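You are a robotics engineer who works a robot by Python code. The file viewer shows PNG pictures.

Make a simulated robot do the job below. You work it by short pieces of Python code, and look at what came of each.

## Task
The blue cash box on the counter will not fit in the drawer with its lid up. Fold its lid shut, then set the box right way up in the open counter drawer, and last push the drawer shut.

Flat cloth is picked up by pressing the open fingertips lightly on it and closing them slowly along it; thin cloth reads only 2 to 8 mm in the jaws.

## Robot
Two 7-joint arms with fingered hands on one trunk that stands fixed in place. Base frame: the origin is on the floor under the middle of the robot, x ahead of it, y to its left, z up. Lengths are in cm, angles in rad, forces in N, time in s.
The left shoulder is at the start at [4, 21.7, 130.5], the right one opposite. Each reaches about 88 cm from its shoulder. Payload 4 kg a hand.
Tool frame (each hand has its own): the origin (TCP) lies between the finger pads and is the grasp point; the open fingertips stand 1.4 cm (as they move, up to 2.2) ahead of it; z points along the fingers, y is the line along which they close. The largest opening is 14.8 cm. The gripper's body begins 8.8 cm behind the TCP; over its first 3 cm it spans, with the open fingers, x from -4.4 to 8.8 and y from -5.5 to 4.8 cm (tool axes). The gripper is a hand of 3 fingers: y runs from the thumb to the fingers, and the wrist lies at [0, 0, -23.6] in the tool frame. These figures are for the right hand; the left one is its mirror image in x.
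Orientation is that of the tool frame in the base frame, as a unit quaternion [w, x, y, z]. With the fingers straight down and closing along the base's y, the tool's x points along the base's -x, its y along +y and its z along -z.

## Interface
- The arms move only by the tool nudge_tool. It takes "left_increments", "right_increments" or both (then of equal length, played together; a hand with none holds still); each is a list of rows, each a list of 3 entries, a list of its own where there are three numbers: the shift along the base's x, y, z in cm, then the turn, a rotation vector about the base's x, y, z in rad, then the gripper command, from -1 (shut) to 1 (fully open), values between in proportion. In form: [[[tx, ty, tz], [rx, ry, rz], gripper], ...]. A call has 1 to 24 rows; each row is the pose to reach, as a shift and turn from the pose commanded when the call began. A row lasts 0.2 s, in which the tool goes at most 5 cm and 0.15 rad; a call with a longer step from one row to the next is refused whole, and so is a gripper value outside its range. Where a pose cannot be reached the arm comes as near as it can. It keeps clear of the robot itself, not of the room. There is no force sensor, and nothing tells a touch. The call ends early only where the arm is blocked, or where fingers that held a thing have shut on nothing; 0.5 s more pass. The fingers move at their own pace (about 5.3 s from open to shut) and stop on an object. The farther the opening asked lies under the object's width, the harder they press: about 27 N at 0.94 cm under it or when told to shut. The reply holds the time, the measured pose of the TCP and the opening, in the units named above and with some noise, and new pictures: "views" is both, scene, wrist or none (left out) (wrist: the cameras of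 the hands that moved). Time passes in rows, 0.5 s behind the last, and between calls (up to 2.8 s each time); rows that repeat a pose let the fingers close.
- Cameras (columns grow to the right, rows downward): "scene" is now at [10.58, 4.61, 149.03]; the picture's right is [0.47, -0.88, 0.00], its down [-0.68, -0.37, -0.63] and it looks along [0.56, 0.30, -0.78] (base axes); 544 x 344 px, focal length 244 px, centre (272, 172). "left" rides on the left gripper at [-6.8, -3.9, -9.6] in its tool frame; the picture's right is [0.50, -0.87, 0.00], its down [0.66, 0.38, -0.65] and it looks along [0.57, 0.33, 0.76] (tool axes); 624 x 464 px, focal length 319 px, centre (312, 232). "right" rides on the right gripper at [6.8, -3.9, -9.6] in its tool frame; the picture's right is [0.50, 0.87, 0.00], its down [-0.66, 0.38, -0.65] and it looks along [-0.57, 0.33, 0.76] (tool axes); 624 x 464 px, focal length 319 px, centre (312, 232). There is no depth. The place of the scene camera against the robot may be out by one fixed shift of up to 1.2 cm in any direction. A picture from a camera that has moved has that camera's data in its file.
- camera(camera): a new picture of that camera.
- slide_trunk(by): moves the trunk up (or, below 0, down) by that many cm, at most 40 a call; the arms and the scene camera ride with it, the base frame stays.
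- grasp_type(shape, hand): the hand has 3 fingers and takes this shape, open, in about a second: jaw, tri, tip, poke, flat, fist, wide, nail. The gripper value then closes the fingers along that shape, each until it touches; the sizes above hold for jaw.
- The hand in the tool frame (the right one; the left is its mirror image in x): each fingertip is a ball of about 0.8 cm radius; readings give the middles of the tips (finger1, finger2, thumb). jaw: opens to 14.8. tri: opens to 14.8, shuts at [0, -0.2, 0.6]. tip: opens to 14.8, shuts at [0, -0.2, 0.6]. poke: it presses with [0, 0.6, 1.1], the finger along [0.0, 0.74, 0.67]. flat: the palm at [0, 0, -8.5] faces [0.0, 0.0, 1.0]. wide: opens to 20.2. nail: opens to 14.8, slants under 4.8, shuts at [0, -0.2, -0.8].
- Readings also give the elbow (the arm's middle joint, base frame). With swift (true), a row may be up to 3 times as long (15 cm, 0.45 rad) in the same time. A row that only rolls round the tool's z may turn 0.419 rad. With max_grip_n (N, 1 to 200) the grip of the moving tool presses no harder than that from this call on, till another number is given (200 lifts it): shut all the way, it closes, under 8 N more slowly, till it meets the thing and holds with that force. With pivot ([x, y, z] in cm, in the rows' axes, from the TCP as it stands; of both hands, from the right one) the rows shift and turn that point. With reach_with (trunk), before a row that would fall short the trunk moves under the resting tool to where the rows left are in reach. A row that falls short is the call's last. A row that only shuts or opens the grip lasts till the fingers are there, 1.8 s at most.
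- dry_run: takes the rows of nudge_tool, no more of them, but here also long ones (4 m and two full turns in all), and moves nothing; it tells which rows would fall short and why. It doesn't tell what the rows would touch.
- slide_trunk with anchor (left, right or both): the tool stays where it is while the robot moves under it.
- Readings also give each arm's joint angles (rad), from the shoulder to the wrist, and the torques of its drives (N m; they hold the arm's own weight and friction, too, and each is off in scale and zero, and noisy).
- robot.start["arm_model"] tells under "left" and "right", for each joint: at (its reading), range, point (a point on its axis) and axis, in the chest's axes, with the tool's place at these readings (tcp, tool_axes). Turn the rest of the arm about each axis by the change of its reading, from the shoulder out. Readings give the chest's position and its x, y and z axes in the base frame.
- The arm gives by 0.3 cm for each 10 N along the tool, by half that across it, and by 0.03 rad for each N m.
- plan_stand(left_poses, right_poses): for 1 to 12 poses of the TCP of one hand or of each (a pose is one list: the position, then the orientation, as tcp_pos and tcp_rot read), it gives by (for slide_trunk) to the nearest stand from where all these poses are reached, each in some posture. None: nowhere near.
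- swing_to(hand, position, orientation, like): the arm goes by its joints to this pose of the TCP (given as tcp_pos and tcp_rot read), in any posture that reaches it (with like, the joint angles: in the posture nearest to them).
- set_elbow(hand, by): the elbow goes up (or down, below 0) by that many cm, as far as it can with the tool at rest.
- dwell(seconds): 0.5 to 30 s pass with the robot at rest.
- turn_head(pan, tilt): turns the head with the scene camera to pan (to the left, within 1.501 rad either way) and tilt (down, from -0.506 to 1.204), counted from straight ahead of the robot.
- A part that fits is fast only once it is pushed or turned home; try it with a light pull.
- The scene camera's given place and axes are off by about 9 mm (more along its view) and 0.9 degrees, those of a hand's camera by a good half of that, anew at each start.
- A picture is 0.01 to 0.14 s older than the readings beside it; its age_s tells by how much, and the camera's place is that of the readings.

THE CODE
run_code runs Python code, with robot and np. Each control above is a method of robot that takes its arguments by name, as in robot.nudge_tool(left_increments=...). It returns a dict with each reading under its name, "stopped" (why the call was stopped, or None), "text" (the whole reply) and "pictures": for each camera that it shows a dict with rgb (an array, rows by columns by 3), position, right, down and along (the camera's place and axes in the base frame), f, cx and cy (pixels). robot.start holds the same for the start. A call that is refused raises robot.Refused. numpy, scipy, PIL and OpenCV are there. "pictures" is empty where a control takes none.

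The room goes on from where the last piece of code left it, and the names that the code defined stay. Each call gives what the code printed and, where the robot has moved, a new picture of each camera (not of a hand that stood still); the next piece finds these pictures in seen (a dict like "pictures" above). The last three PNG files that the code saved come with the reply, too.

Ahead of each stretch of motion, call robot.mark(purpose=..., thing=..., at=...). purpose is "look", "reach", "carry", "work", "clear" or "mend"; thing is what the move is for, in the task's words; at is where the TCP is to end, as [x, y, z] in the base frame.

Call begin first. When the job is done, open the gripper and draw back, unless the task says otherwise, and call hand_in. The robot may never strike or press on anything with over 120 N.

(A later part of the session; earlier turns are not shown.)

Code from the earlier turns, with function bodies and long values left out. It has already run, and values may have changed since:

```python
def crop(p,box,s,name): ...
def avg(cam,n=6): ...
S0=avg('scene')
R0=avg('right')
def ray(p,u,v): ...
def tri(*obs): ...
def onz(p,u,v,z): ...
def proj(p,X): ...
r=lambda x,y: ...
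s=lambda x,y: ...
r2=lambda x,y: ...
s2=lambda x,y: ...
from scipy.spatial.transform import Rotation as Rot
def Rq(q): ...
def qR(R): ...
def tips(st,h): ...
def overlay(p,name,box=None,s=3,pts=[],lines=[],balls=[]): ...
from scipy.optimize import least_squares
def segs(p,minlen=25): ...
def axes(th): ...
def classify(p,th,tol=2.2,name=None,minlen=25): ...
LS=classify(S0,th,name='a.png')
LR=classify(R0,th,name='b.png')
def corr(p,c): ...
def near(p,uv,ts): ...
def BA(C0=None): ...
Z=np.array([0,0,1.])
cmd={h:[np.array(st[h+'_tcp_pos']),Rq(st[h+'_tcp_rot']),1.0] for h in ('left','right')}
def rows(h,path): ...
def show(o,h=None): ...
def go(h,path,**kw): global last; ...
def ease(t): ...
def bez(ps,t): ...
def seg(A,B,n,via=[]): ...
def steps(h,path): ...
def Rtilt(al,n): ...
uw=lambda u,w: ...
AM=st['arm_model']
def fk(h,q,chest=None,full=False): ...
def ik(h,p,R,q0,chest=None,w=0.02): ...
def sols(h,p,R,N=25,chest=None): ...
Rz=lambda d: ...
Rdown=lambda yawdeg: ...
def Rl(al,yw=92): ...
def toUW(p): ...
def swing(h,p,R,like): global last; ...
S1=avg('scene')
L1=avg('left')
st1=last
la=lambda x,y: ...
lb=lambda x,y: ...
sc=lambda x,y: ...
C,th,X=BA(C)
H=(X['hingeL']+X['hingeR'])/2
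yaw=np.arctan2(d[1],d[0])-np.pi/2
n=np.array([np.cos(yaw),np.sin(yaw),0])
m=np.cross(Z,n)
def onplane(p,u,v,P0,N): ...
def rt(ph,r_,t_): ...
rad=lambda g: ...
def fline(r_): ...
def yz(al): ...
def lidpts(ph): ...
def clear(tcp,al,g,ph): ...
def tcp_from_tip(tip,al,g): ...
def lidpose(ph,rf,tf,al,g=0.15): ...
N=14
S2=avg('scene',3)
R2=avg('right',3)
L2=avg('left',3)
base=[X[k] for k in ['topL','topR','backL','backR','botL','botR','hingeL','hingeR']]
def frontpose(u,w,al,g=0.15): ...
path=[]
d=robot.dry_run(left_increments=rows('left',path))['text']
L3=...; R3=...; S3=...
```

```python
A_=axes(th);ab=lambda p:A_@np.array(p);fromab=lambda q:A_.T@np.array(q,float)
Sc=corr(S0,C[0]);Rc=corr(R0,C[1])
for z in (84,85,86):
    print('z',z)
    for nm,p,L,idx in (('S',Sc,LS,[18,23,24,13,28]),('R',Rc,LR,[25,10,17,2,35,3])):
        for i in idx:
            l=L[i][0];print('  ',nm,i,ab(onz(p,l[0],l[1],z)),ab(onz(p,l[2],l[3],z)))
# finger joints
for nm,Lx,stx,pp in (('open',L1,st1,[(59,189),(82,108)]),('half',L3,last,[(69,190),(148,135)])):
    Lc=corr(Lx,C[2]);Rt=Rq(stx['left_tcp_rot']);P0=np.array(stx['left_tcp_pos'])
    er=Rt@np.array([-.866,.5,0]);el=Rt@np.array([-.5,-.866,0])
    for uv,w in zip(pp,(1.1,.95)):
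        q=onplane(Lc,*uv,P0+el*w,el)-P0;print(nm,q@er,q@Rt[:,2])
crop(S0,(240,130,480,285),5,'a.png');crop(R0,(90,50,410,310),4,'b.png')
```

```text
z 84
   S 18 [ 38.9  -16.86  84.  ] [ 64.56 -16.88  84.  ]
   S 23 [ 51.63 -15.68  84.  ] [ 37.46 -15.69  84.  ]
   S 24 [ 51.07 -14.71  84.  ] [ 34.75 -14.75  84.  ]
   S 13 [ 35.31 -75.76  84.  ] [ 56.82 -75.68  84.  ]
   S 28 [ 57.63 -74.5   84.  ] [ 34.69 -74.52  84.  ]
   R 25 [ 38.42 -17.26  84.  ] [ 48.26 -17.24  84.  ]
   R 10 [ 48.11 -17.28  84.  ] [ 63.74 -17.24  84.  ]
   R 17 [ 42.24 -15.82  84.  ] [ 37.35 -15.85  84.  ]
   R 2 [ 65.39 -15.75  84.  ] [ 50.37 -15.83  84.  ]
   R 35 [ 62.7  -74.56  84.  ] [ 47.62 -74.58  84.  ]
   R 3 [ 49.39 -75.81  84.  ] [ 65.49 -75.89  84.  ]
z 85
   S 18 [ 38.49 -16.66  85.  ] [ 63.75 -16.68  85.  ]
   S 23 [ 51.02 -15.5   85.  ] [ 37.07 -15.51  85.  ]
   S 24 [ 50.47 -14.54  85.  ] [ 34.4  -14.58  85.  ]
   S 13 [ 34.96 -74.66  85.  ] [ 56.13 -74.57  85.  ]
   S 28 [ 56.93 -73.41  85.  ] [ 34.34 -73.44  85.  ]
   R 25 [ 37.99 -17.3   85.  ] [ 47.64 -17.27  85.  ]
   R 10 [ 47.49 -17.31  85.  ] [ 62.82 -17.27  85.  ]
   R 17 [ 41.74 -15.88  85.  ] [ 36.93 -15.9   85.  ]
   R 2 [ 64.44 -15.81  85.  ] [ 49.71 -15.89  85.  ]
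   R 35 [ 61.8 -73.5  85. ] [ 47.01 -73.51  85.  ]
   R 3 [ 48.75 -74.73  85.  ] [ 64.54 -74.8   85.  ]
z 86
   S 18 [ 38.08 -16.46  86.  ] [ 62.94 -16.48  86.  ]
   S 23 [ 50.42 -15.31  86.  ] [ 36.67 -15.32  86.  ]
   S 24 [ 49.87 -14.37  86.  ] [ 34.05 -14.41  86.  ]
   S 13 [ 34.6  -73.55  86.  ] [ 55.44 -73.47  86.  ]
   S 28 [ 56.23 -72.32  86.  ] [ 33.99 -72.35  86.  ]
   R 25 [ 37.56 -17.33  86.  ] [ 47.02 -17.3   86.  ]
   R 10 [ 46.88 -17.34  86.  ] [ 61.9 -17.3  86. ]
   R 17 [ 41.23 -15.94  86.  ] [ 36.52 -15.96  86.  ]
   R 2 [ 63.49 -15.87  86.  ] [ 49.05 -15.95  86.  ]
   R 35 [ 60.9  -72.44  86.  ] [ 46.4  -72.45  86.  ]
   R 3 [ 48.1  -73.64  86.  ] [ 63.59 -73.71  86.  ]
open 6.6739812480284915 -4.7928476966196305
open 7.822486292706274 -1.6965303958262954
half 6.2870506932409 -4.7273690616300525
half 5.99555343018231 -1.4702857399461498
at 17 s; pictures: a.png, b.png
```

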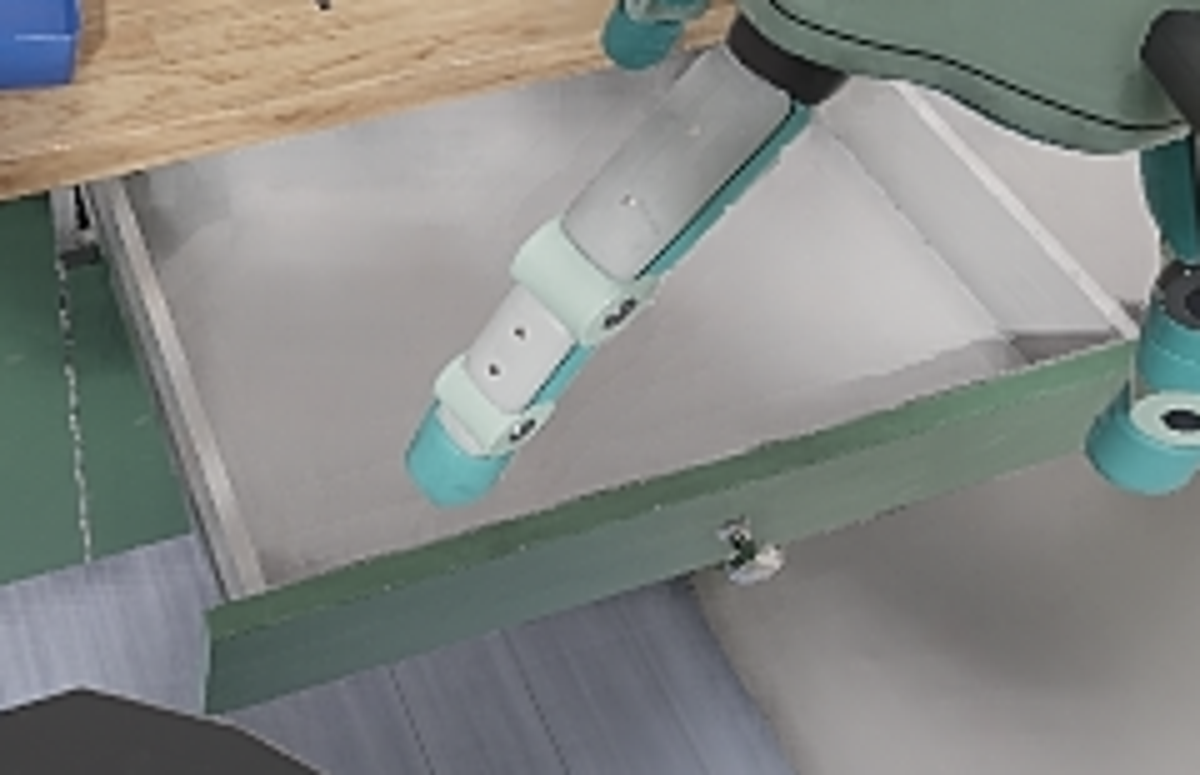

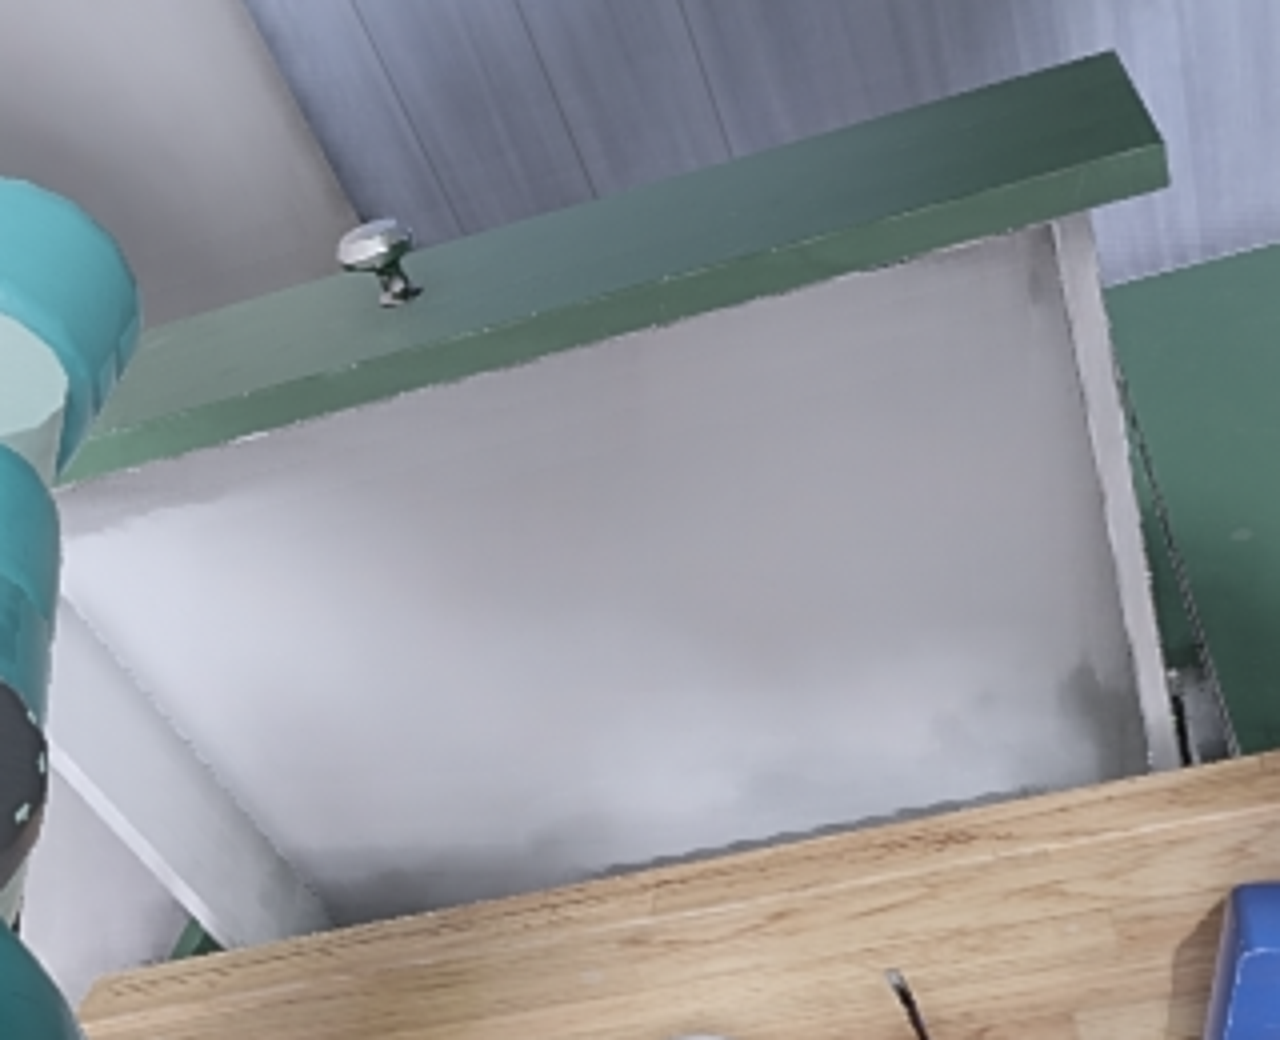

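```python
for bw in (-75,-76,-76.8):
    print(bw,[ab(onplane(p,*uv,fromab([0,bw,0]),A_[1])) for p,uv in [(Sc,(240+930/5,130+241/5)),(Sc,(240+1005/5,130+332/5)),(Rc,(90+150/4,50+700/4)),(Rc,(90+300/4,50+884/4)),(Rc,LR[35][0][:2])]])
Rc3=corr(R3,C[1]);Sc3=corr(S3,C[0]);Lc3=corr(L3,C[2])
print('lid FL',toUW(tri((Lc3,215,326),(Sc3,130+262/6,40+555/6))[0]))
print('lid FL plane',toUW(onplane(Lc3,215,326,H+12.1*m,m)))
print('lid BR',toUW(onplane(Rc3,370+127/5,230+573/5,H-0.5*n,n)),toUW(onplane(Sc3,130+735/6,40+354/6,H-0.5*n,n)))
print('lid FR',toUW(onplane(Rc3,370+170/5,230+340/5,H-16.5*n,n)))
print('handle',toUW(onplane(Rc3,370+400/5,230+487/5,H-8.5*n,n)),toUW(onplane(Lc3,148,55,H-8.5*n,n)))
print('knob',ab(onplane(Rc,90+375/4,50+243/4,fromab([29.3,0,0]),A_[0])),ab(onplane(Rc,90+402/4,50+298/4,fromab([31.9,0,0]),A_[0])),ab(onplane(Sc,240+737/5,130+535/5,fromab([31.9,0,0]),A_[0])))
for nm,uv in dict(spoon_end=s2(914,393),spoon_bowl=s2(875,330),sponge1=s2(350,440),sponge2=s2(283,449),sponge3=s2(357,390),mug=s2(1002,345),scoop=s2(165,550)).items(): print(nm,ab(onz(Sc,*uv,91.2)))
print('bowl',[ab(onz(corr(S1,C[0]),*uv,101)) for uv in [(83,75),(120,86),(159,66),(145,80)]])
print('box',ab(H-8.4*n),[ab(X[k]) for k in ['topL','topR','backL','backR']])
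print('wall', ab(onz(Rc,*LR[38][0][:2],0)))
print(last['right_joint angles'],last['right_tcp_pos'])
crop(S3,(340,0,544,240),4,'a.png')
```

```text
-75 [array([ 48.3 , -75.  ,  76.42]), array([ 40.05, -75.  ,  76.2 ]), array([ 51.33, -75.  ,  76.25]), array([ 68.04, -75.  ,  76.47]), array([ 63.07, -75.  ,  83.59])]
-76 [array([ 48.81, -76.  ,  75.4 ]), array([ 40.45, -76.  ,  75.18]), array([ 51.97, -76.  ,  75.18]), array([ 68.97, -76.  ,  75.41]), array([ 63.91, -76.  ,  82.65])]
-76.8 [array([ 49.22, -76.8 ,  74.58]), array([ 40.76, -76.8 ,  74.36]), array([ 52.48, -76.8 ,  74.33]), array([ 69.72, -76.8 ,  74.55]), array([ 64.58, -76.8 ,  81.9 ])]
lid FL [16.41 11.69  2.41]
lid FL plane [16.5  12.1   1.81]
lid BR [  0.5  -12.08   2.39] [  0.5  -12.03   2.28]
lid FR [ 16.5  -12.29   2.06]
handle [ 8.5  -2.36  3.54] [ 8.5  -0.76  3.3 ]
knob [ 29.3  -45.91  80.03] [ 31.9  -46.12  79.75] [ 31.9  -47.64  76.97]
spoon_end [ 70.33 -33.25  91.2 ]
spoon_bowl [ 82.66 -32.77  91.2 ]
sponge1 [80.34 28.8  91.2 ]
sponge2 [80.89 35.59 91.2 ]
sponge3 [88.73 28.78 91.2 ]
mug [ 75.51 -46.94  91.2 ]
scoop [69.49 44.48 91.2 ]
bowl [array([110.48,  38.14, 101.  ]), array([ 99.35,  24.75, 101.  ]), array([109.58,  11.77, 101.  ]), array([100.93,  16.6 , 101.  ])]
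box [77.83 -4.6  96.23] [array([72.43,  9.03, 96.21]), array([ 67.3 , -15.02,  95.96]), array([88.42,  5.78, 96.11]), array([ 83.06, -18.36,  96.17])]
wall [ 30.67 -84.75   0.  ]
[1.936, 0.159, -1.241, 1.977, -1.85, 2.192, 2.728] [31.28, 1.86, 127.12]
at 17 s; pictures: a.png
```

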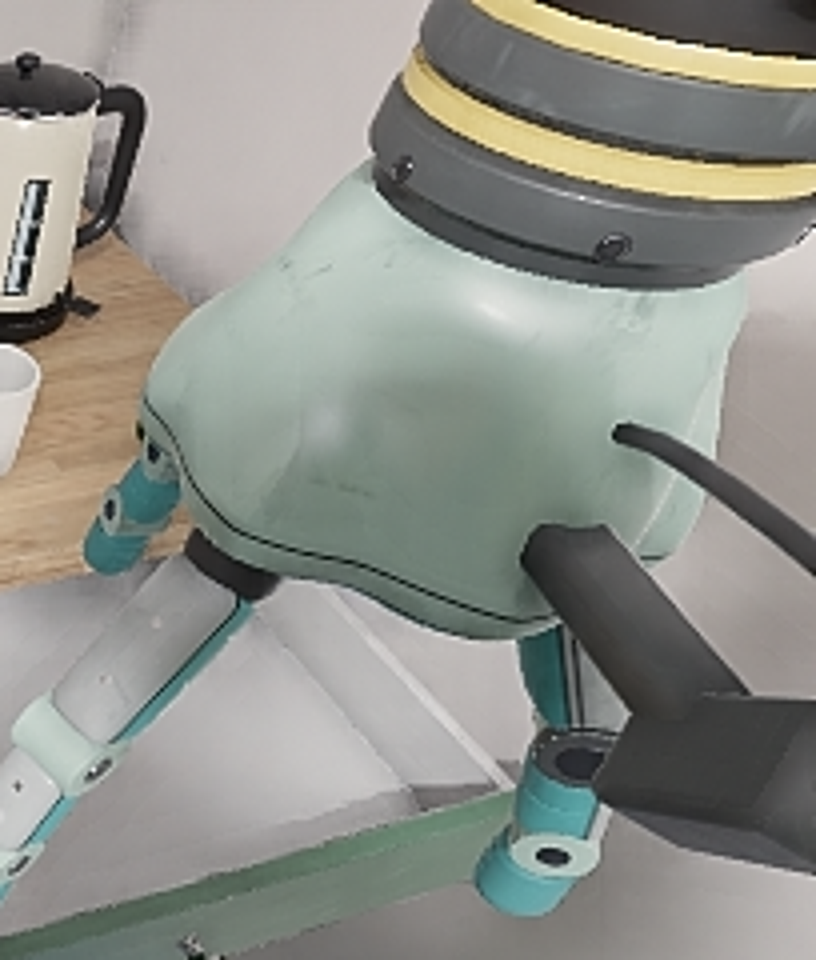

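```python
ZC=91.1;ZF=75.7
def boxframe(a,b,delta,z):
    yw=th-np.radians(delta);return fromab([a,b,z]),axes(yw).T   # columns n,m,Z
DIG={'right':[np.array([.866,.5,0]),np.array([-.866,.5,0]),np.array([0,-1.,0])]}
DIG['left']=[d*np.array([-1,1,1]) for d in DIG['right']]
def spheres(h,g):
    r_=rad(g);f=(r_-5.1)/3.1;S=[]
    for i,d in enumerate(DIG[h]):
        J=[(4.3,-9.2,1.25),(5.4,-7,1.2),(6.3+.4*f,-4.75,1.4),(6.15+1.1*f,-3.1,1.1),(6.0+1.8*f,-1.55,1.1),(r_,.6,.8)]
        for k,(a,z,q) in enumerate(J): S.append((f'd{i}j{k}',d*a+Z*z,q))
    for a in range(0,360,30):
        e=np.array([np.cos(np.radians(a)),np.sin(np.radians(a)),0]);S.append(('palm',e*3.6-Z*10.2,1.4));S.append(('palm',e*3.2-Z*12.5,1.4))
    S+= [('neck',-Z*16,3.5),('wrist',-Z*22,5.8),('cam',np.array([7.3 if h=='right' else -7.3,-4.2,-10.5]),2.3)]
    return S
def dbox(p,lo,hi):
    d=np.maximum(np.array(lo)-p,p-np.array(hi));return np.linalg.norm(np.maximum(d,0))+min(d.max(),0)
ENV={'counter':([62.5,-85,87.4],[125,200,ZC]),'dfront':([31.9,-80,73],[33.6,-12.8,86.8]),'dleft':([33,-17.3,74],[70,-15.8,83.5]),'dright':([33,-77,74],[70,-75,83.5]),'dfloor':([33,-76,73],[70,-17,ZF]),'mug':([71,-52,91],[81,-40,101])}
def clearance(h,P_,R,g,B=None,skip=(),env=None):
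    out={}
    for nm,c,q in spheres(h,g):
        w=P_+R@c
        ds={k:dbox(ab(w),*v)-q for k,v in (env or ENV).items()}
        if B is not None and nm not in skip:
            l=B[1].T@(w-B[0]);ds['box']=min(dbox(l,[-8.15,-12.3,0],[8.15,12.3,7.7]),dbox(l,[-.4,-5.5,7],[.4,5.5,8.8]))-q
        for k,v in ds.items():
            if k not in out or v<out[k][0]: out[k]=(round(float(v),1),nm)
    return {k:v for k,v in out.items() if v[0]<5}
def gripL(beta=45,g=0.57,hh=3.0,gap=0):
    b=np.radians(beta);z=np.array([0,-np.sin(b),-np.cos(b)]);y=np.array([0,np.cos(b),-np.sin(b)]);R=np.stack([np.cross(y,z),y,z],1)
    return np.array([0,13.1+gap,hh])-R@np.array([0,rad(g)/2,.6]),R,g
def gripR(tau=45,lam=10,rho=40,hh=3.0,gap=0,g=1):
    t,l,r_=np.radians([tau,lam,rho]);z=np.cos(l)*np.array([np.sin(t),0,-np.cos(t)])+np.sin(l)*np.array([0,1,0])
    e2=np.array([-np.cos(t),0,-np.sin(t)]);e1=np.array([0,1.,0]);e1=e1-z*(e1@z);e1/=np.linalg.norm(e1)
    d=np.cos(r_)*e1+np.sin(r_)*e2;D=DIG['right'][1]
    R=np.stack([d,np.cross(z,d),z],1)@np.stack([D,np.cross(Z,D),Z],1).T
    return np.array([0,-13.1-gap,hh])-R@(D*rad(g)+.6*Z),R,g
def W(B,G): return (B[0]+B[1]@G[0],B[1]@G[1],G[2])
def bestik(h,P_,R,q0,chest):
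    rg=np.array(AM[h]['range']);q0=np.clip(q0,rg[:,0]+1e-3,rg[:,1]-1e-3)
    def f(q):
        p,RR=fk(h,q,chest);mg=np.minimum(q-rg[:,0],rg[:,1]-q)
        return np.concatenate([p-P_,30*Rot.from_matrix(RR@R.T).as_rotvec(),0.02*(q-q0),0.3*np.maximum(0,.5-mg)])
    s_=least_squares(f,q0,bounds=(rg[:,0],rg[:,1]),max_nfev=80);return s_.x,np.linalg.norm(s_.fun[:6])
def evalu(B,GL,GR,dz):
    ch=np.array([.5,.2,130.3+dz])
    for h,G,skip in (('left',GL,('d0j5','d1j5')),('right',GR,('d1j5',))):
        P_,R,g=W(B,G);q,e=bestik(h,P_,R,np.array(last[h+'_joint angles']),ch)
        sh=ch+np.array([3.6,21.45 if h=='left' else -21.9,0])
        print('  ',h,'reach %.1f'%np.linalg.norm(P_-23.6*R[:,2]-sh),q,'err %.2f'%e,'elb',ab(fk(h,q,ch,True)[2][3]),clearance(h,P_,R,g,B,skip))
for tau,lam,rho in [(45,10,35),(50,10,40),(52,8,45)]:
  for dz in (-17,):
    print(tau,lam,rho,dz)
    for B in (boxframe(70,-6,22,ZC),boxframe(48.5,-38,12,ZF)):
        evalu(B,gripL(),gripR(tau,lam,rho),dz)
```

```text
45 10 35 -17
   left reach 62.7 [ 1.36  1.18 -1.09  0.68 -1.8   2.16 -2.34] err 0.00 elb [ 52.9   23.99 111.25] {'counter': (2.2, 'd0j5'), 'box': (0.5, 'd2j5')}
   right reach 61.9 [ 1.58 -0.37 -1.59  0.77 -2.28  1.03  0.47] err 0.00 elb [ 22.17 -30.17 113.58] {'counter': (1.3, 'd0j5'), 'box': (0.4, 'd1j4')}
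   left reach 45.4 [ 0.83  0.88 -0.99  1.79 -2.07  1.02 -0.58] err 0.00 elb [50.96 16.98 97.6 ] {'counter': (1.4, 'cam'), 'dleft': (1.1, 'd1j1'), 'dfloor': (2.2, 'd0j5'), 'box': (0.5, 'd2j5')}
   right reach 61.4 [ 1.28  0.31 -1.47  0.82 -1.6   0.75 -0.63] err 0.00 elb [  5.75 -48.45 103.6 ] {'dfront': (2.1, 'palm'), 'dfloor': (1.3, 'd0j5'), 'box': (0.4, 'd1j4')}
50 10 40 -17
   left reach 62.7 [ 1.36  1.18 -1.09  0.68 -1.8   2.16 -2.34] err 0.00 elb [ 52.9   23.99 111.25] {'counter': (2.2, 'd0j5'), 'box': (0.5, 'd2j5')}
   right reach 60.8 [ 1.6  -0.34 -1.65  0.88 -2.37  0.97  0.57] err 0.00 elb [ 21.73 -31.35 113.98] {'counter': (2.2, 'd1j5'), 'box': (0.4, 'd1j4')}
   left reach 45.4 [ 0.83  0.88 -0.99  1.79 -2.07  1.02 -0.58] err 0.00 elb [50.96 16.98 97.6 ] {'counter': (1.4, 'cam'), 'dleft': (1.1, 'd1j1'), 'dfloor': (2.2, 'd0j5'), 'box': (0.5, 'd2j5')}
   right reach 60.3 [ 1.22  0.36 -1.36  0.93 -1.71  0.69 -0.66] err 0.00 elb [  3.91 -48.91 101.91] {'dfront': (1.6, 'palm'), 'dfloor': (2.2, 'd1j5'), 'box': (0.4, 'd1j4')}
52 8 45 -17
   left reach 62.7 [ 1.36  1.18 -1.09  0.68 -1.8   2.16 -2.34] err 0.00 elb [ 52.9   23.99 111.25] {'counter': (2.2, 'd0j5'), 'box': (0.5, 'd2j5')}
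   right reach 60.6 [ 1.64 -0.36 -1.73  0.9  -2.39  0.96  0.59] err 0.00 elb [ 21.94 -30.67 115.2 ] {'counter': (2.2, 'd1j5'), 'box': (0.3, 'd1j4')}
   left reach 45.4 [ 0.83  0.88 -0.99  1.79 -2.07  1.02 -0.58] err 0.00 elb [50.96 16.98 97.6 ] {'counter': (1.4, 'cam'), 'dleft': (1.1, 'd1j1'), 'dfloor': (2.2, 'd0j5'), 'box': (0.5, 'd2j5')}
   right reach 59.1 [ 1.64  0.24 -2.46  1.03 -2.47 -0.2   1.32] err 0.00 elb [  8.01 -48.59 113.36] {'dfront': (1.7, 'palm'), 'dfloor': (2.2, 'd1j5'), 'box': (0.3, 'd1j4')}
at 17 s; pictures: none, as the robot has not moved
```

```python
R_p=Rdown(92.8)
path=seg(cmd['left'],(uw(10.4,5.0),R_p,0.15),10,via=[uw(17.6,8.5),uw(10.6,8.5)])+[(uw(10.4,w),R_p,0.15) for w in (4.5,4.1,3.75,3.45)]
B0=(H-8.4*n+Z*(ZC-H[2]),axes(yaw).T)
for p,R,g in path: print(toUW(p),clearance('left',p,R,g,B0))
print(steps('left',path))
d=robot.dry_run(left_increments=rows('left',path))['text'];print(d)
if 'every row' in d:
    robot.mark(purpose='reach',thing='blue cash box',at=[float(a) for a in path[-1][0]])
    o=go('left',path)
    print([toUW(t) for t in tips(last,'left')])
```

```text
[17.59 -0.    3.93] {'box': (2.2, 'd1j5')}
[17.27 -0.    5.04] {'box': (2.1, 'd1j5')}
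[16.56  0.    6.14] {'box': (2.2, 'd1j5')}
[15.45  0.    6.97] {'box': (2.5, 'd2j5')}
[14.08 -0.    7.39] {'box': (2.8, 'd1j5')}
[12.71 -0.    7.35] {'box': (2.9, 'd1j5')}
[11.57  0.    6.92] {'box': (2.7, 'd2j5')}
[10.83  0.    6.24] {'box': (2.1, 'd1j5')}
[10.49 -0.    5.53] {'box': (1.5, 'd2j5')}
[10.4  0.   5. ] {'box': (1.0, 'd0j5')}
[10.4  0.   4.5] {'box': (0.5, 'd0j5')}
[10.4  0.   4.1] {'box': (0.1, 'd0j5')}
[10.4   0.    3.75] {'box': (-0.2, 'd2j5')}
[10.4   0.    3.45] {'box': (-0.5, 'd2j5')}
(np.float64(1.4300331619156739), 0.06411641540126378)
every row is in reach
left fingertips at the last pose, as now bent (base frame): [[60.8, 53.5, 99.1], [52.0, 53.0, 99.1], [56.8, 45.7, 99.1]]
stopped None clock 20.3 chest [0.32, -0.01, 130.36]
left tcp_pos [56.67, 50.84, 100.65]
left tcp_rot [0.001, -0.024, 1.0, 0.003]
left gripper_width 8.49
left fingertips [[-4.25, 2.61, 0.58], [4.41, 2.62, 0.56], [-0.01, -5.12, 0.63]]
left joint angles [1.433, 0.913, -1.513, 0.956, -2.169, 1.778, -2.032]
left joint torques [8.52, -0.68, 0.1, -0.82, 0.44, 0.03, -0.08]
left elbow [28.58, 48.88, 127.08]
cmd [56.54 50.77 99.68]
[array([5.27, 0.13, 3.86]), array([12.76,  4.47,  3.86]), array([12.81, -4.44,  3.76])]
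at 20 s; pictures: scene, left
```

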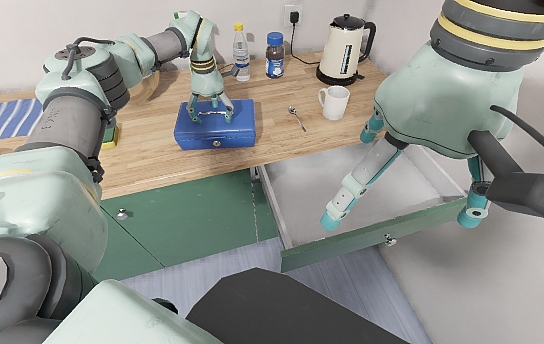

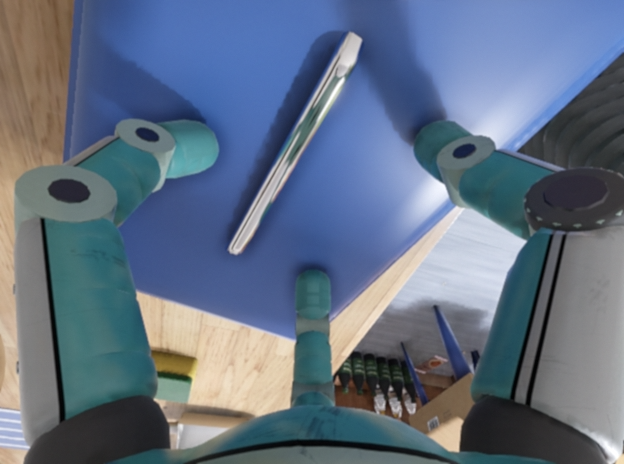

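```python
Lp=seen['left']
B1=boxframe(69.5,-9,18,ZC)
G=(B0[1].T@(cmd['left'][0]-B0[0]),B0[1].T@cmd['left'][1],0.15)
path=seg(cmd['left'],W(B1,G),11)
print(steps('left',path))
d=robot.dry_run(left_increments=rows('left',path))['text'];print(d)
def boxlines(B,hs=(0,5.1,7.7)):
    c=[(-8.15,-12.3),(8.15,-12.3),(8.15,12.3),(-8.15,12.3)];L=[]
    for h_ in hs:
        P_=[B[0]+B[1]@np.array([x,y,h_]) for x,y in c];L+=[(P_[i],P_[(i+1)%4]) for i in range(4)]
    return L+[(B[0]+B[1]@np.array([x,y,hs[0]]),B[0]+B[1]@np.array([x,y,hs[-1]])) for x,y in c]
if 'every row' in d:
    robot.mark(purpose='work',thing='blue cash box',at=[float(a) for a in path[-1][0]])
    o=go('left',path)
    S4=avg('scene',3);R4=avg('right',3);L4=avg('left',3)
    overlay(corr(S4,C[0]),'a.png',box=(160,60,310,200),s=6,lines=boxlines(B1))
    overlay(corr(R4,C[1]),'b.png',box=(340,200,540,370),s=5,lines=boxlines(B1))
```

```text
(np.float64(1.1159429267359122), 0.01205833787755467)
every row is in reach
left fingertips at the last pose, as now bent (base frame): [[58.1, 44.3, 99.1], [49.4, 44.8, 99.2], [53.4, 36.8, 99.1]]
stopped None clock 23.1 chest [0.47, 0.18, 130.15]
left tcp_pos [53.76, 42.24, 100.6]
left tcp_rot [0.003, 0.025, 1.0, 0.002]
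left gripper_width 8.39
left fingertips [[-4.9, 3.13, 0.51], [4.16, 2.58, 0.46], [0.04, -4.63, 0.54]]
left joint angles [1.415, 0.972, -1.506, 1.379, -2.211, 1.792, -1.772]
left joint torques [7.58, -2.7, 0.56, 1.54, 1.58, 0.4, -0.06]
left elbow [26.71, 50.27, 127.1]
cmd [53.67 41.94 99.68]
at 23 s; pictures: scene, left, a.png, b.png
```

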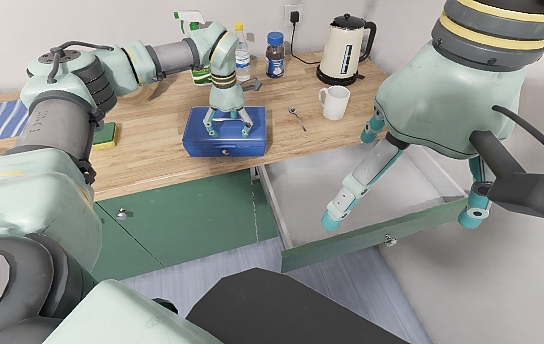

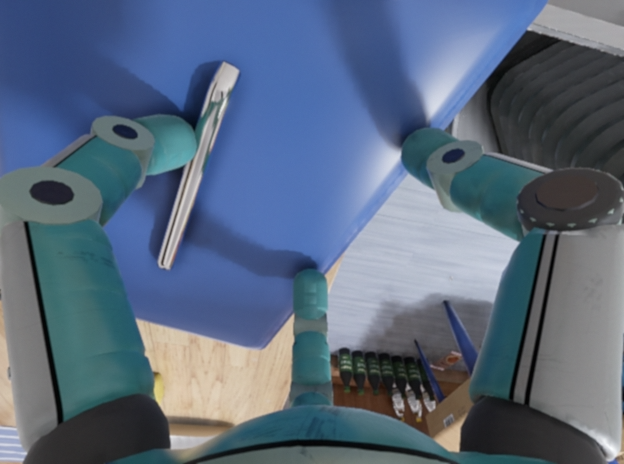

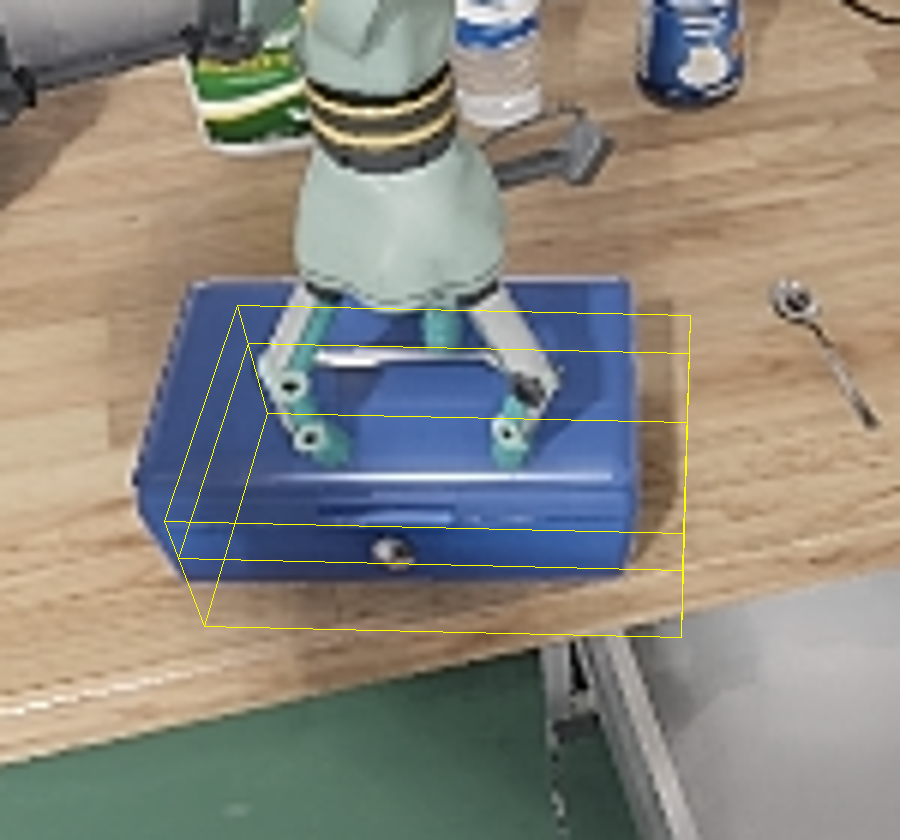

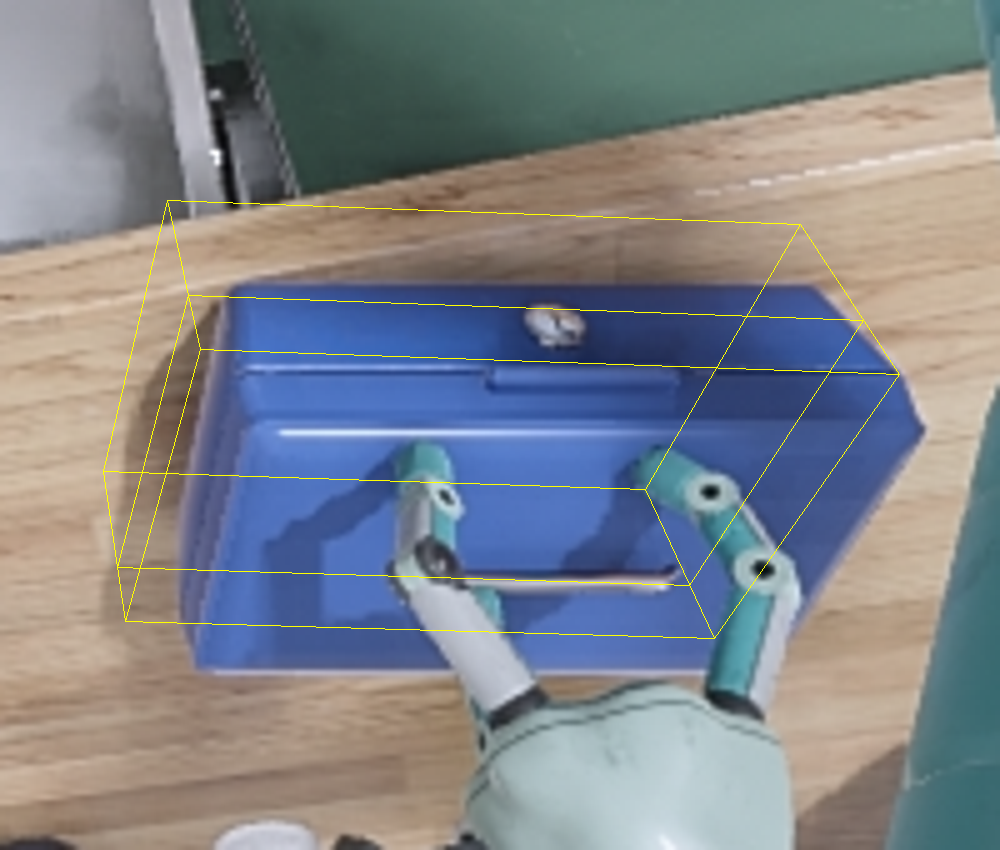

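```python
def fitbox(ob,x0,z=ZC,free6=False):
    def BB(x):
        if free6:
            B=boxframe(x[0],x[1],x[2],x[3]);return B[0],B[1]@Rot.from_rotvec([x[4],x[5],0]).as_matrix()
        return boxframe(*x,z)
    f=lambda x:np.concatenate([proj(p,BB(x)[0]+BB(x)[1]@np.array(l))-uv for p,uv,l in ob])
    s_=least_squares(f,x0);print('box',s_.x,'res',s_.fun.round(1));return BB(s_.x),s_.x
loc=lambda k:B0[1].T@(X[k]-B0[0])
print({k:loc(k) for k in ['lock','topR','topL','botR','botL','backR']})
Rc4=corr(R4,C[1]);Sc4=corr(S4,C[0]);Lc4=corr(L4,C[2])
ob=[(Rc4,(340+553/5,200+325/5),loc('lock')),(Rc4,(340+243/5,200+369/5),loc('topR')),(Rc4,(340+230/5,200+284/5),loc('botR')),(Rc4,(340+812/5,200+287/5),loc('botL')),
(Sc4,(160+393/6,60+553/6),loc('lock')),(Sc4,(160+628/6,60+577/6),loc('botR')),(Sc4,(160+182/6,60+581/6),loc('botL'))]
Bn,xb=fitbox(ob,[72,-7,16])
Lpc=corr(Lp,C[2])
for Lc,B,e in ((Lpc,B0,[(355,36),(235,251)]),(Lc4,Bn,[(230,66),(165,267)])):
    print([B[1].T@(onz(Lc,*uv,99.5)-B[0]) for uv in e])
print([Bn[1].T@(t-Bn[0]) for t in tips(last,'left')])
def jac(h,q,pt=None,link=7):
    P_,RR,pts=fk(h,q,full=True);J=np.zeros((6,7))
    for i in range(7):
        dq=np.array(q,float);dq[i]+=1e-4;P2,R2_=fk(h,dq);w=Rot.from_matrix(R2_@RR.T).as_rotvec()/1e-4
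        if i<link: J[3:,i]=w;J[:3,i]=np.cross(w,(P_ if pt is None else pt)-pts[i])/100
    return J
def greg(h,q):
    P_,RR,pts=fk(h,q,full=True)
    return np.stack([jac(h,q,pts[3],3)[2],jac(h,q,pts[5],5)[2],jac(h,q,P_,7)[2]],1)
D=[([0.122, 2.142, 0.293, 2.239, -1.454, 1.838, -1.45],[5.03, 11.32, 3.69, -4.51, 0.12, 0.02, -0.05]),
([1.74, 1.016, -1.487, 1.234, -2.429, 1.806, -1.906],[16.4, -2.64, 5.1, -0.25, -0.18, -0.19, -0.03]),
([1.461, 0.817, -1.36, 0.719, -2.354, 1.26, -1.913],[18.09, 1.43, 3.21, 0.56, -0.14, -0.32, -0.01]),
([1.243, 1.253, -1.484, 1.915, -2.665, 1.496, -1.168],[12.01, 3.99, 6.14, -0.17, -0.18, -0.18, -0.07])]
Ag=np.concatenate([greg('left',q) for q,t in D]);bg=np.concatenate([t for q,t in D]);wg=np.linalg.lstsq(Ag,bg,rcond=None)[0];print(wg,(Ag@wg-bg).reshape(-1,7))
def force(h,q,t):
    r_=greg(h,q)@wg-np.array(t);J=jac(h,q);sg=np.array([.5,.5,.3,.3,.1,.1,.1])
    Aa=np.vstack([J.T/sg[:,None],np.hstack([np.zeros((3,3)),np.eye(3)/1.0])]);return np.linalg.lstsq(Aa,np.r_[r_/sg,0,0,0],rcond=None)[0]
print('lid on fingers',force('left',[1.445, 1.192, -1.452, 1.684, -2.557, 1.587, -1.449],[13.69, 1.57, 7.2, -1.02, -0.39, -0.55, -0.02]))
print('press',force('left',[1.433, 0.913, -1.513, 0.956, -2.169, 1.778, -2.032],[8.52, -0.68, 0.1, -0.82, 0.44, 0.03, -0.08]))
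print('drag',force('left',last['left_joint angles'],last['left_joint torques']))
print('right',force('right',last['right_joint angles'],last['right_joint torques']))
crop(L4,(100,40,460,320),3,'a.png')
```

```text
{'lock': array([-8.51, -0.07,  2.93]), 'topR': array([ -8.08, -12.41,   4.86]), 'topL': array([-8.17, 12.18,  5.11]), 'botR': array([ -8.17, -11.99,   0.68]), 'botL': array([-8.43, 11.  ,  0.71]), 'backR': array([  8.03, -12.34,   5.07])}
box [73.55 -7.14 15.91] res [ 0.2 -0.3 -0.9 -0.7  0.1  0.2  0.6  0.  -0.3 -0.5 -0.4 -0.5  0.6 -0.4]
[array([ 0.02, -5.58,  8.4 ]), array([-0.17,  4.82,  8.4 ])]
[array([-0.19, -5.81,  8.4 ]), array([-0.36,  4.86,  8.4 ])]
[array([ 0.65, -2.55,  9.03]), array([-7.32,  1.78,  9.03]), array([-7.65, -6.51,  8.94])]
[29.8  16.36  2.29] [[-0.61  0.23  0.8   1.15 -0.12 -0.02  0.05]
 [-0.8   0.31  0.98  0.37  0.02 -0.01  0.03]
 [ 0.36  0.02  1.26  0.26  0.01  0.06  0.01]
 [-0.9   0.44  0.35  0.92 -0.06  0.05  0.07]]
lid on fingers [-5.62 -2.96 -0.13  0.63 -0.77  0.08]
press [-8.78 -2.5  19.93  0.93 -1.96  0.06]
drag [-2.63  6.13 19.26  0.07 -0.9   0.07]
right [-0.74  0.92  4.78 -0.37 -0.72  0.23]
at 23 s; pictures: a.png
```

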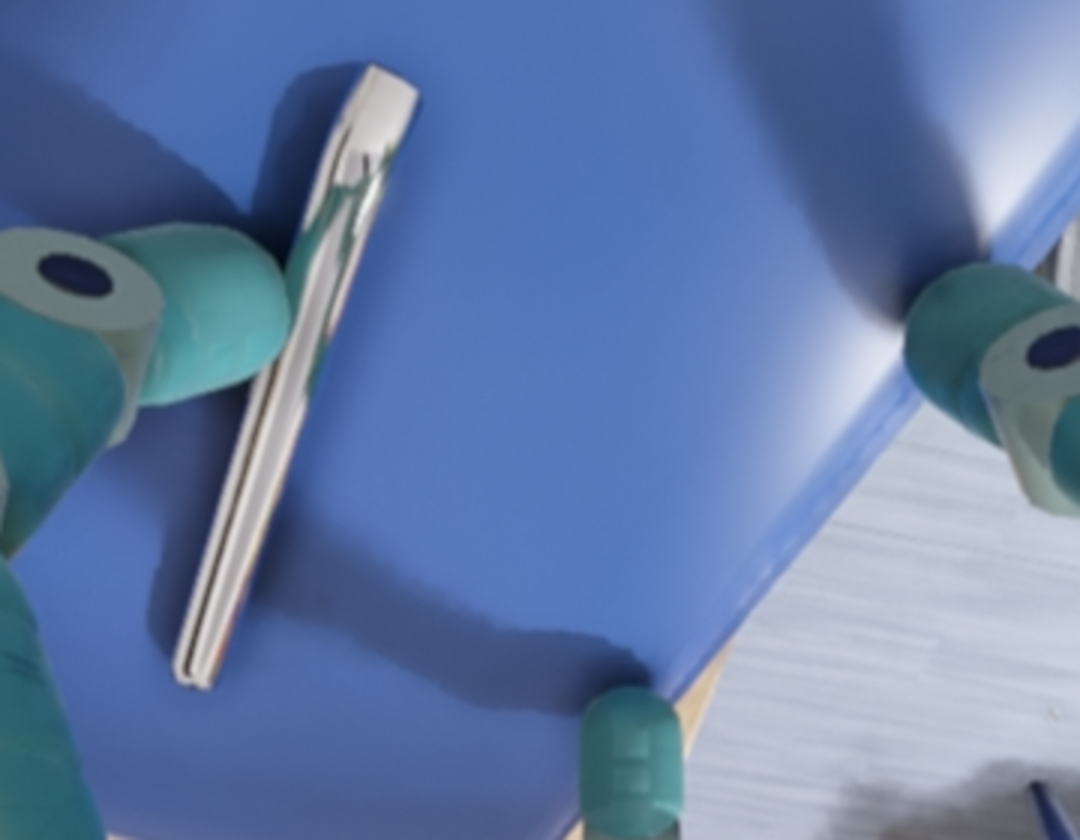

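```python
o=robot.camera(camera='left');print(o['text'][:700])
print([(j,round(float(np.linalg.norm(np.subtract(*[fk('right',[1.5,0,-1.5,j,-2,1,0],full=True)[2][k] for k in (5,1)]))),1)) for j in (.035,.2,.3,.4,.5,.6,.7,.8)])
def clearance(h,P_,R,g,B=None,skip=(),env=None):
    out={}
    for nm,c,q in spheres(h,g):
        w=P_+R@c
        ds={k:dbox(ab(w),*v)-q for k,v in (env or ENV).items()}
        if B is not None and nm not in skip:
            l=B[1].T@(w-B[0]);ds['box']=min(dbox(l,[-8.15,-12.3,0],[8.15,12.3,8.2]),dbox(l,[-.4,-5.5,7],[.4,5.5,9]))-q
        for k,v in ds.items():
            if k not in out or v<out[k][0]: out[k]=(round(float(v),1),nm)
    return {k:v for k,v in out.items() if v[0]<5}
def pads(h,beta,r_,roll,hm,gap=0,top=2,dn=0):
    sg=1 if h=='left' else -1;b=np.radians(beta)
    z=np.array([0,-sg*np.sin(b),-np.cos(b)]);d=np.array([0,-sg*np.cos(b),np.sin(b)])
    Q=Rot.from_rotvec([0,-np.radians(roll),0]).as_matrix();z=Q@z;d=Q@d;D=DIG[h][top]
    R=np.stack([d,np.cross(z,d),z],1)@np.stack([D,np.cross(Z,D),Z],1).T
    return np.array([dn,sg*(13.1+gap),hm])+d*r_/2-.6*z,R,(r_-.8)/3.7-1
def ev(B,h,G,top,dz,q0=None):
    ch=np.array([.5,.2,130.3+dz]);skip=[f'd{i}j5' for i in range(3) if i!=top]
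    P_,R,g=W(B,G);q,e=bestik(h,P_,R,np.array(last[h+'_joint angles']) if q0 is None else q0,ch)
    sh=ch+np.array([3.6,21.45 if h=='left' else -21.9,0])
    print('  ',h,'reach %.1f'%np.linalg.norm(P_-23.6*R[:,2]-sh),q,'err %.2f'%e,'elb',ab(fk(h,q,ch,True)[2][3]),clearance(h,P_,R,g,B,skip))
    return q
for beta,r_,roll in [(41,6.3,23),(44,6,25),(38,6.8,22)]:
  for top in (2,0):
    GR=pads('right',beta,r_,roll,3.9,top=top);print(beta,r_,roll,top,[GR[0]+GR[1]@(d*r_+.6*Z) for d in DIG['right']])
    for B,dz in ((boxframe(68.5,-7.5,27,ZC),-17),(boxframe(49.3,-37,16,ZF),-30)): ev(B,'right',GR,top,dz,np.array([1.5,0,-1.4,.7,-2,1.3,1.0]))
GL=pads('left',46,5.8,12,3.4);print([GL[0]+GL[1]@(d*5.8+.6*Z) for d in DIG['left']])
for B,dz in ((boxframe(68.5,-7.5,27,ZC),-17),(boxframe(49.3,-37,16,ZF),-30)): ev(B,'left',GL,2,dz)
```

```text
taken
[(0.035, 64.4), (0.2, 64.6), (0.3, 64.5), (0.4, 64.2), (0.5, 63.8), (0.6, 63.3), (0.7, 62.5), (0.8, 61.7)]
41 6.3 23 2 [array([  5.02, -13.1 ,   6.03]), array([ -5.02, -13.1 ,   1.77]), array([-2.42, -5.97,  9.61])]
   right reach 62.5 [ 1.56 -0.33 -1.54  0.7  -1.48  1.02 -1.42] err 0.00 elb [ 21.69 -31.47 113.26] {'counter': (4.0, 'd1j5'), 'box': (0.6, 'd2j5')}
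   right reach 63.0 [ 1.45  0.21 -1.26  0.63 -1.61  1.68 -2.38] err 0.00 elb [  9.75 -47.15  97.08] {'dfront': (2.5, 'palm'), 'dfloor': (1.0, 'd1j5'), 'box': (0.6, 'd2j5')}
41 6.3 23 0 [array([-2.42, -5.97,  9.61]), array([  5.02, -13.1 ,   6.03]), array([ -5.02, -13.1 ,   1.77])]
   right reach 62.5 [ 1.72 -0.36 -1.97  0.7  -0.83  0.84  2.65] err 0.00 elb [ 21.81 -30.58 117.22] {'counter': (4.0, 'd2j5'), 'box': (0.6, 'd0j5')}
   right reach 63.0 [ 1.44  0.2  -1.19  0.63 -1.69  1.71  1.81] err 0.00 elb [  9.86 -47.01  96.62] {'dfront': (-0.2, 'cam'), 'dfloor': (1.0, 'd2j5'), 'box': (0.6, 'd0j5')}
44 6 25 2 [array([  4.71, -13.1 ,   6.1 ]), array([ -4.71, -13.1 ,   1.7 ]), array([-2.64, -6.63,  9.57])]
   right reach 61.9 [ 1.54 -0.29 -1.53  0.77 -1.45  0.95 -1.43] err 0.00 elb [ 21.01 -33.07 112.45] {'counter': (3.7, 'd1j5'), 'box': (0.6, 'd2j5')}
   right reach 63.3 [ 1.44  0.21 -1.24  0.59 -1.58  1.7  -2.47] err 0.00 elb [  9.75 -47.09  96.56] {'dfront': (1.9, 'palm'), 'dfloor': (0.9, 'd1j5'), 'box': (0.6, 'd2j5')}
44 6 25 0 [array([-2.64, -6.63,  9.57]), array([  4.71, -13.1 ,   6.1 ]), array([ -4.71, -13.1 ,   1.7 ])]
   right reach 61.9 [ 1.71 -0.31 -1.96  0.77 -0.79  0.76  2.62] err 0.00 elb [ 21.22 -32.21 116.88] {'counter': (3.7, 'd2j5'), 'box': (0.6, 'd0j5')}
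   right reach 63.3 [ 1.42  0.2  -1.16  0.59 -1.66  1.73  1.72] err 0.00 elb [  9.85 -46.95  96.15] {'dfront': (-0.8, 'cam'), 'dfloor': (0.9, 'd2j5'), 'box': (0.6, 'd0j5')}
38 6.8 22 2 [array([  5.46, -13.1 ,   6.11]), array([ -5.46, -13.1 ,   1.69]), array([-2.35, -5.06,  9.72])]
   right reach 63.0 [ 1.59 -0.38 -1.54  0.64 -1.52  1.08 -1.41] err 0.00 elb [ 22.24 -29.95 113.94] {'counter': (4.3, 'd1j5'), 'box': (0.7, 'd2j5')}
   right reach 62.5 [ 1.46  0.22 -1.27  0.71 -1.65  1.65 -2.28] err 0.00 elb [  9.4  -47.45  97.35] {'dfront': (2.8, 'palm'), 'dfloor': (0.9, 'd1j5'), 'box': (0.7, 'd2j5')}
38 6.8 22 0 [array([-2.35, -5.06,  9.72]), array([  5.46, -13.1 ,   6.11]), array([ -5.46, -13.1 ,   1.69])]
   right reach 63.0 [ 1.72 -0.4  -1.95  0.64 -0.93  0.91  2.7 ] err 0.00 elb [ 22.28 -29.2  117.23] {'counter': (4.3, 'd2j5'), 'box': (0.7, 'd0j5')}
   right reach 62.5 [ 1.44  0.21 -1.2   0.71 -1.73  1.68  1.9 ] err 0.00 elb [  9.52 -47.3   96.84] {'dfront': (0.3, 'cam'), 'dfloor': (0.9, 'd2j5'), 'box': (0.7, 'd0j5')}
[array([ 4.91, 13.1 ,  4.44]), array([-4.91, 13.1 ,  2.36]), array([-1.3 ,  7.06,  9.52])]
   left reach 60.2 [ 1.31  1.3  -1.17  0.94 -1.48  1.84 -2.29] err 0.00 elb [ 51.31  27.97 111.28] {'counter': (1.6, 'd1j5'), 'box': (0.5, 'd2j5')}
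   left reach 41.0 [ 1.01  0.97 -0.9   1.98 -2.13  1.23 -0.62] err 0.00 elb [52.84 18.35 90.  ] {'counter': (2.6, 'cam'), 'dleft': (-0.8, 'd1j1'), 'dfloor': (1.6, 'd1j5'), 'box': (0.5, 'd2j5')}
at 23 s; pictures: none, as the robot has not moved
```

```python
B2=boxframe(68.6,-7.8,27,ZC)
f1=tips(last,'left')[0];f1t=B2[0]+B2[1]@np.array([0.65,-3.0,0]);f1t[2]=f1[2]
path=[];N=11
for i in range(N):
    t=ease((i+1)/N);Q=Rz(-19*t)
    path.append((f1+(f1t-f1)*t+Q@(cmd['left'][0]-f1),Q@cmd['left'][1],0.15))
print(steps('left',path),f1t-f1)
d=robot.dry_run(left_increments=rows('left',path))['text'];print(d)
HS=(0,5.1,8.0)
if 'every row' in d:
    robot.mark(purpose='work',thing='blue cash box',at=[float(a) for a in path[-1][0]])
    o=go('left',path)
    S5=avg('scene',3);R5=avg('right',3);L5=avg('left',3)
    overlay(corr(S5,C[0]),'a.png',box=(160,60,310,200),s=6,lines=boxlines(B2,HS))
    overlay(corr(R5,C[1]),'b.png',box=(340,180,540,350),s=5,lines=boxlines(B2,HS))
```

```text
(np.float64(0.5965313375418407), 0.03986326766388258) [-3.29 -4.72  0.  ]
every row is in reach
left fingertips at the last pose, as now bent (base frame): [[55.3, 40.1, 99.2], [46.7, 43.0, 99.2], [47.9, 34.8, 99.2]]
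stopped None clock 25.9 chest [0.47, 0.21, 130.19]
left tcp_pos [49.94, 39.12, 100.75]
left tcp_rot [0.004, 0.191, 0.982, 0.002]
left gripper_width 8.56
left fingertips [[-4.98, 3.24, 0.47], [4.16, 2.58, 0.46], [-0.04, -4.78, 0.58]]
left joint angles [1.422, 1.047, -1.539, 1.63, -2.211, 1.773, -1.916]
left joint torques [5.94, -1.0, -0.5, 0.96, 1.65, 0.87, -0.13]
left elbow [24.67, 51.95, 127.37]
cmd [49.62 39.07 99.68]
at 26 s; pictures: scene, left, a.png, b.png
```

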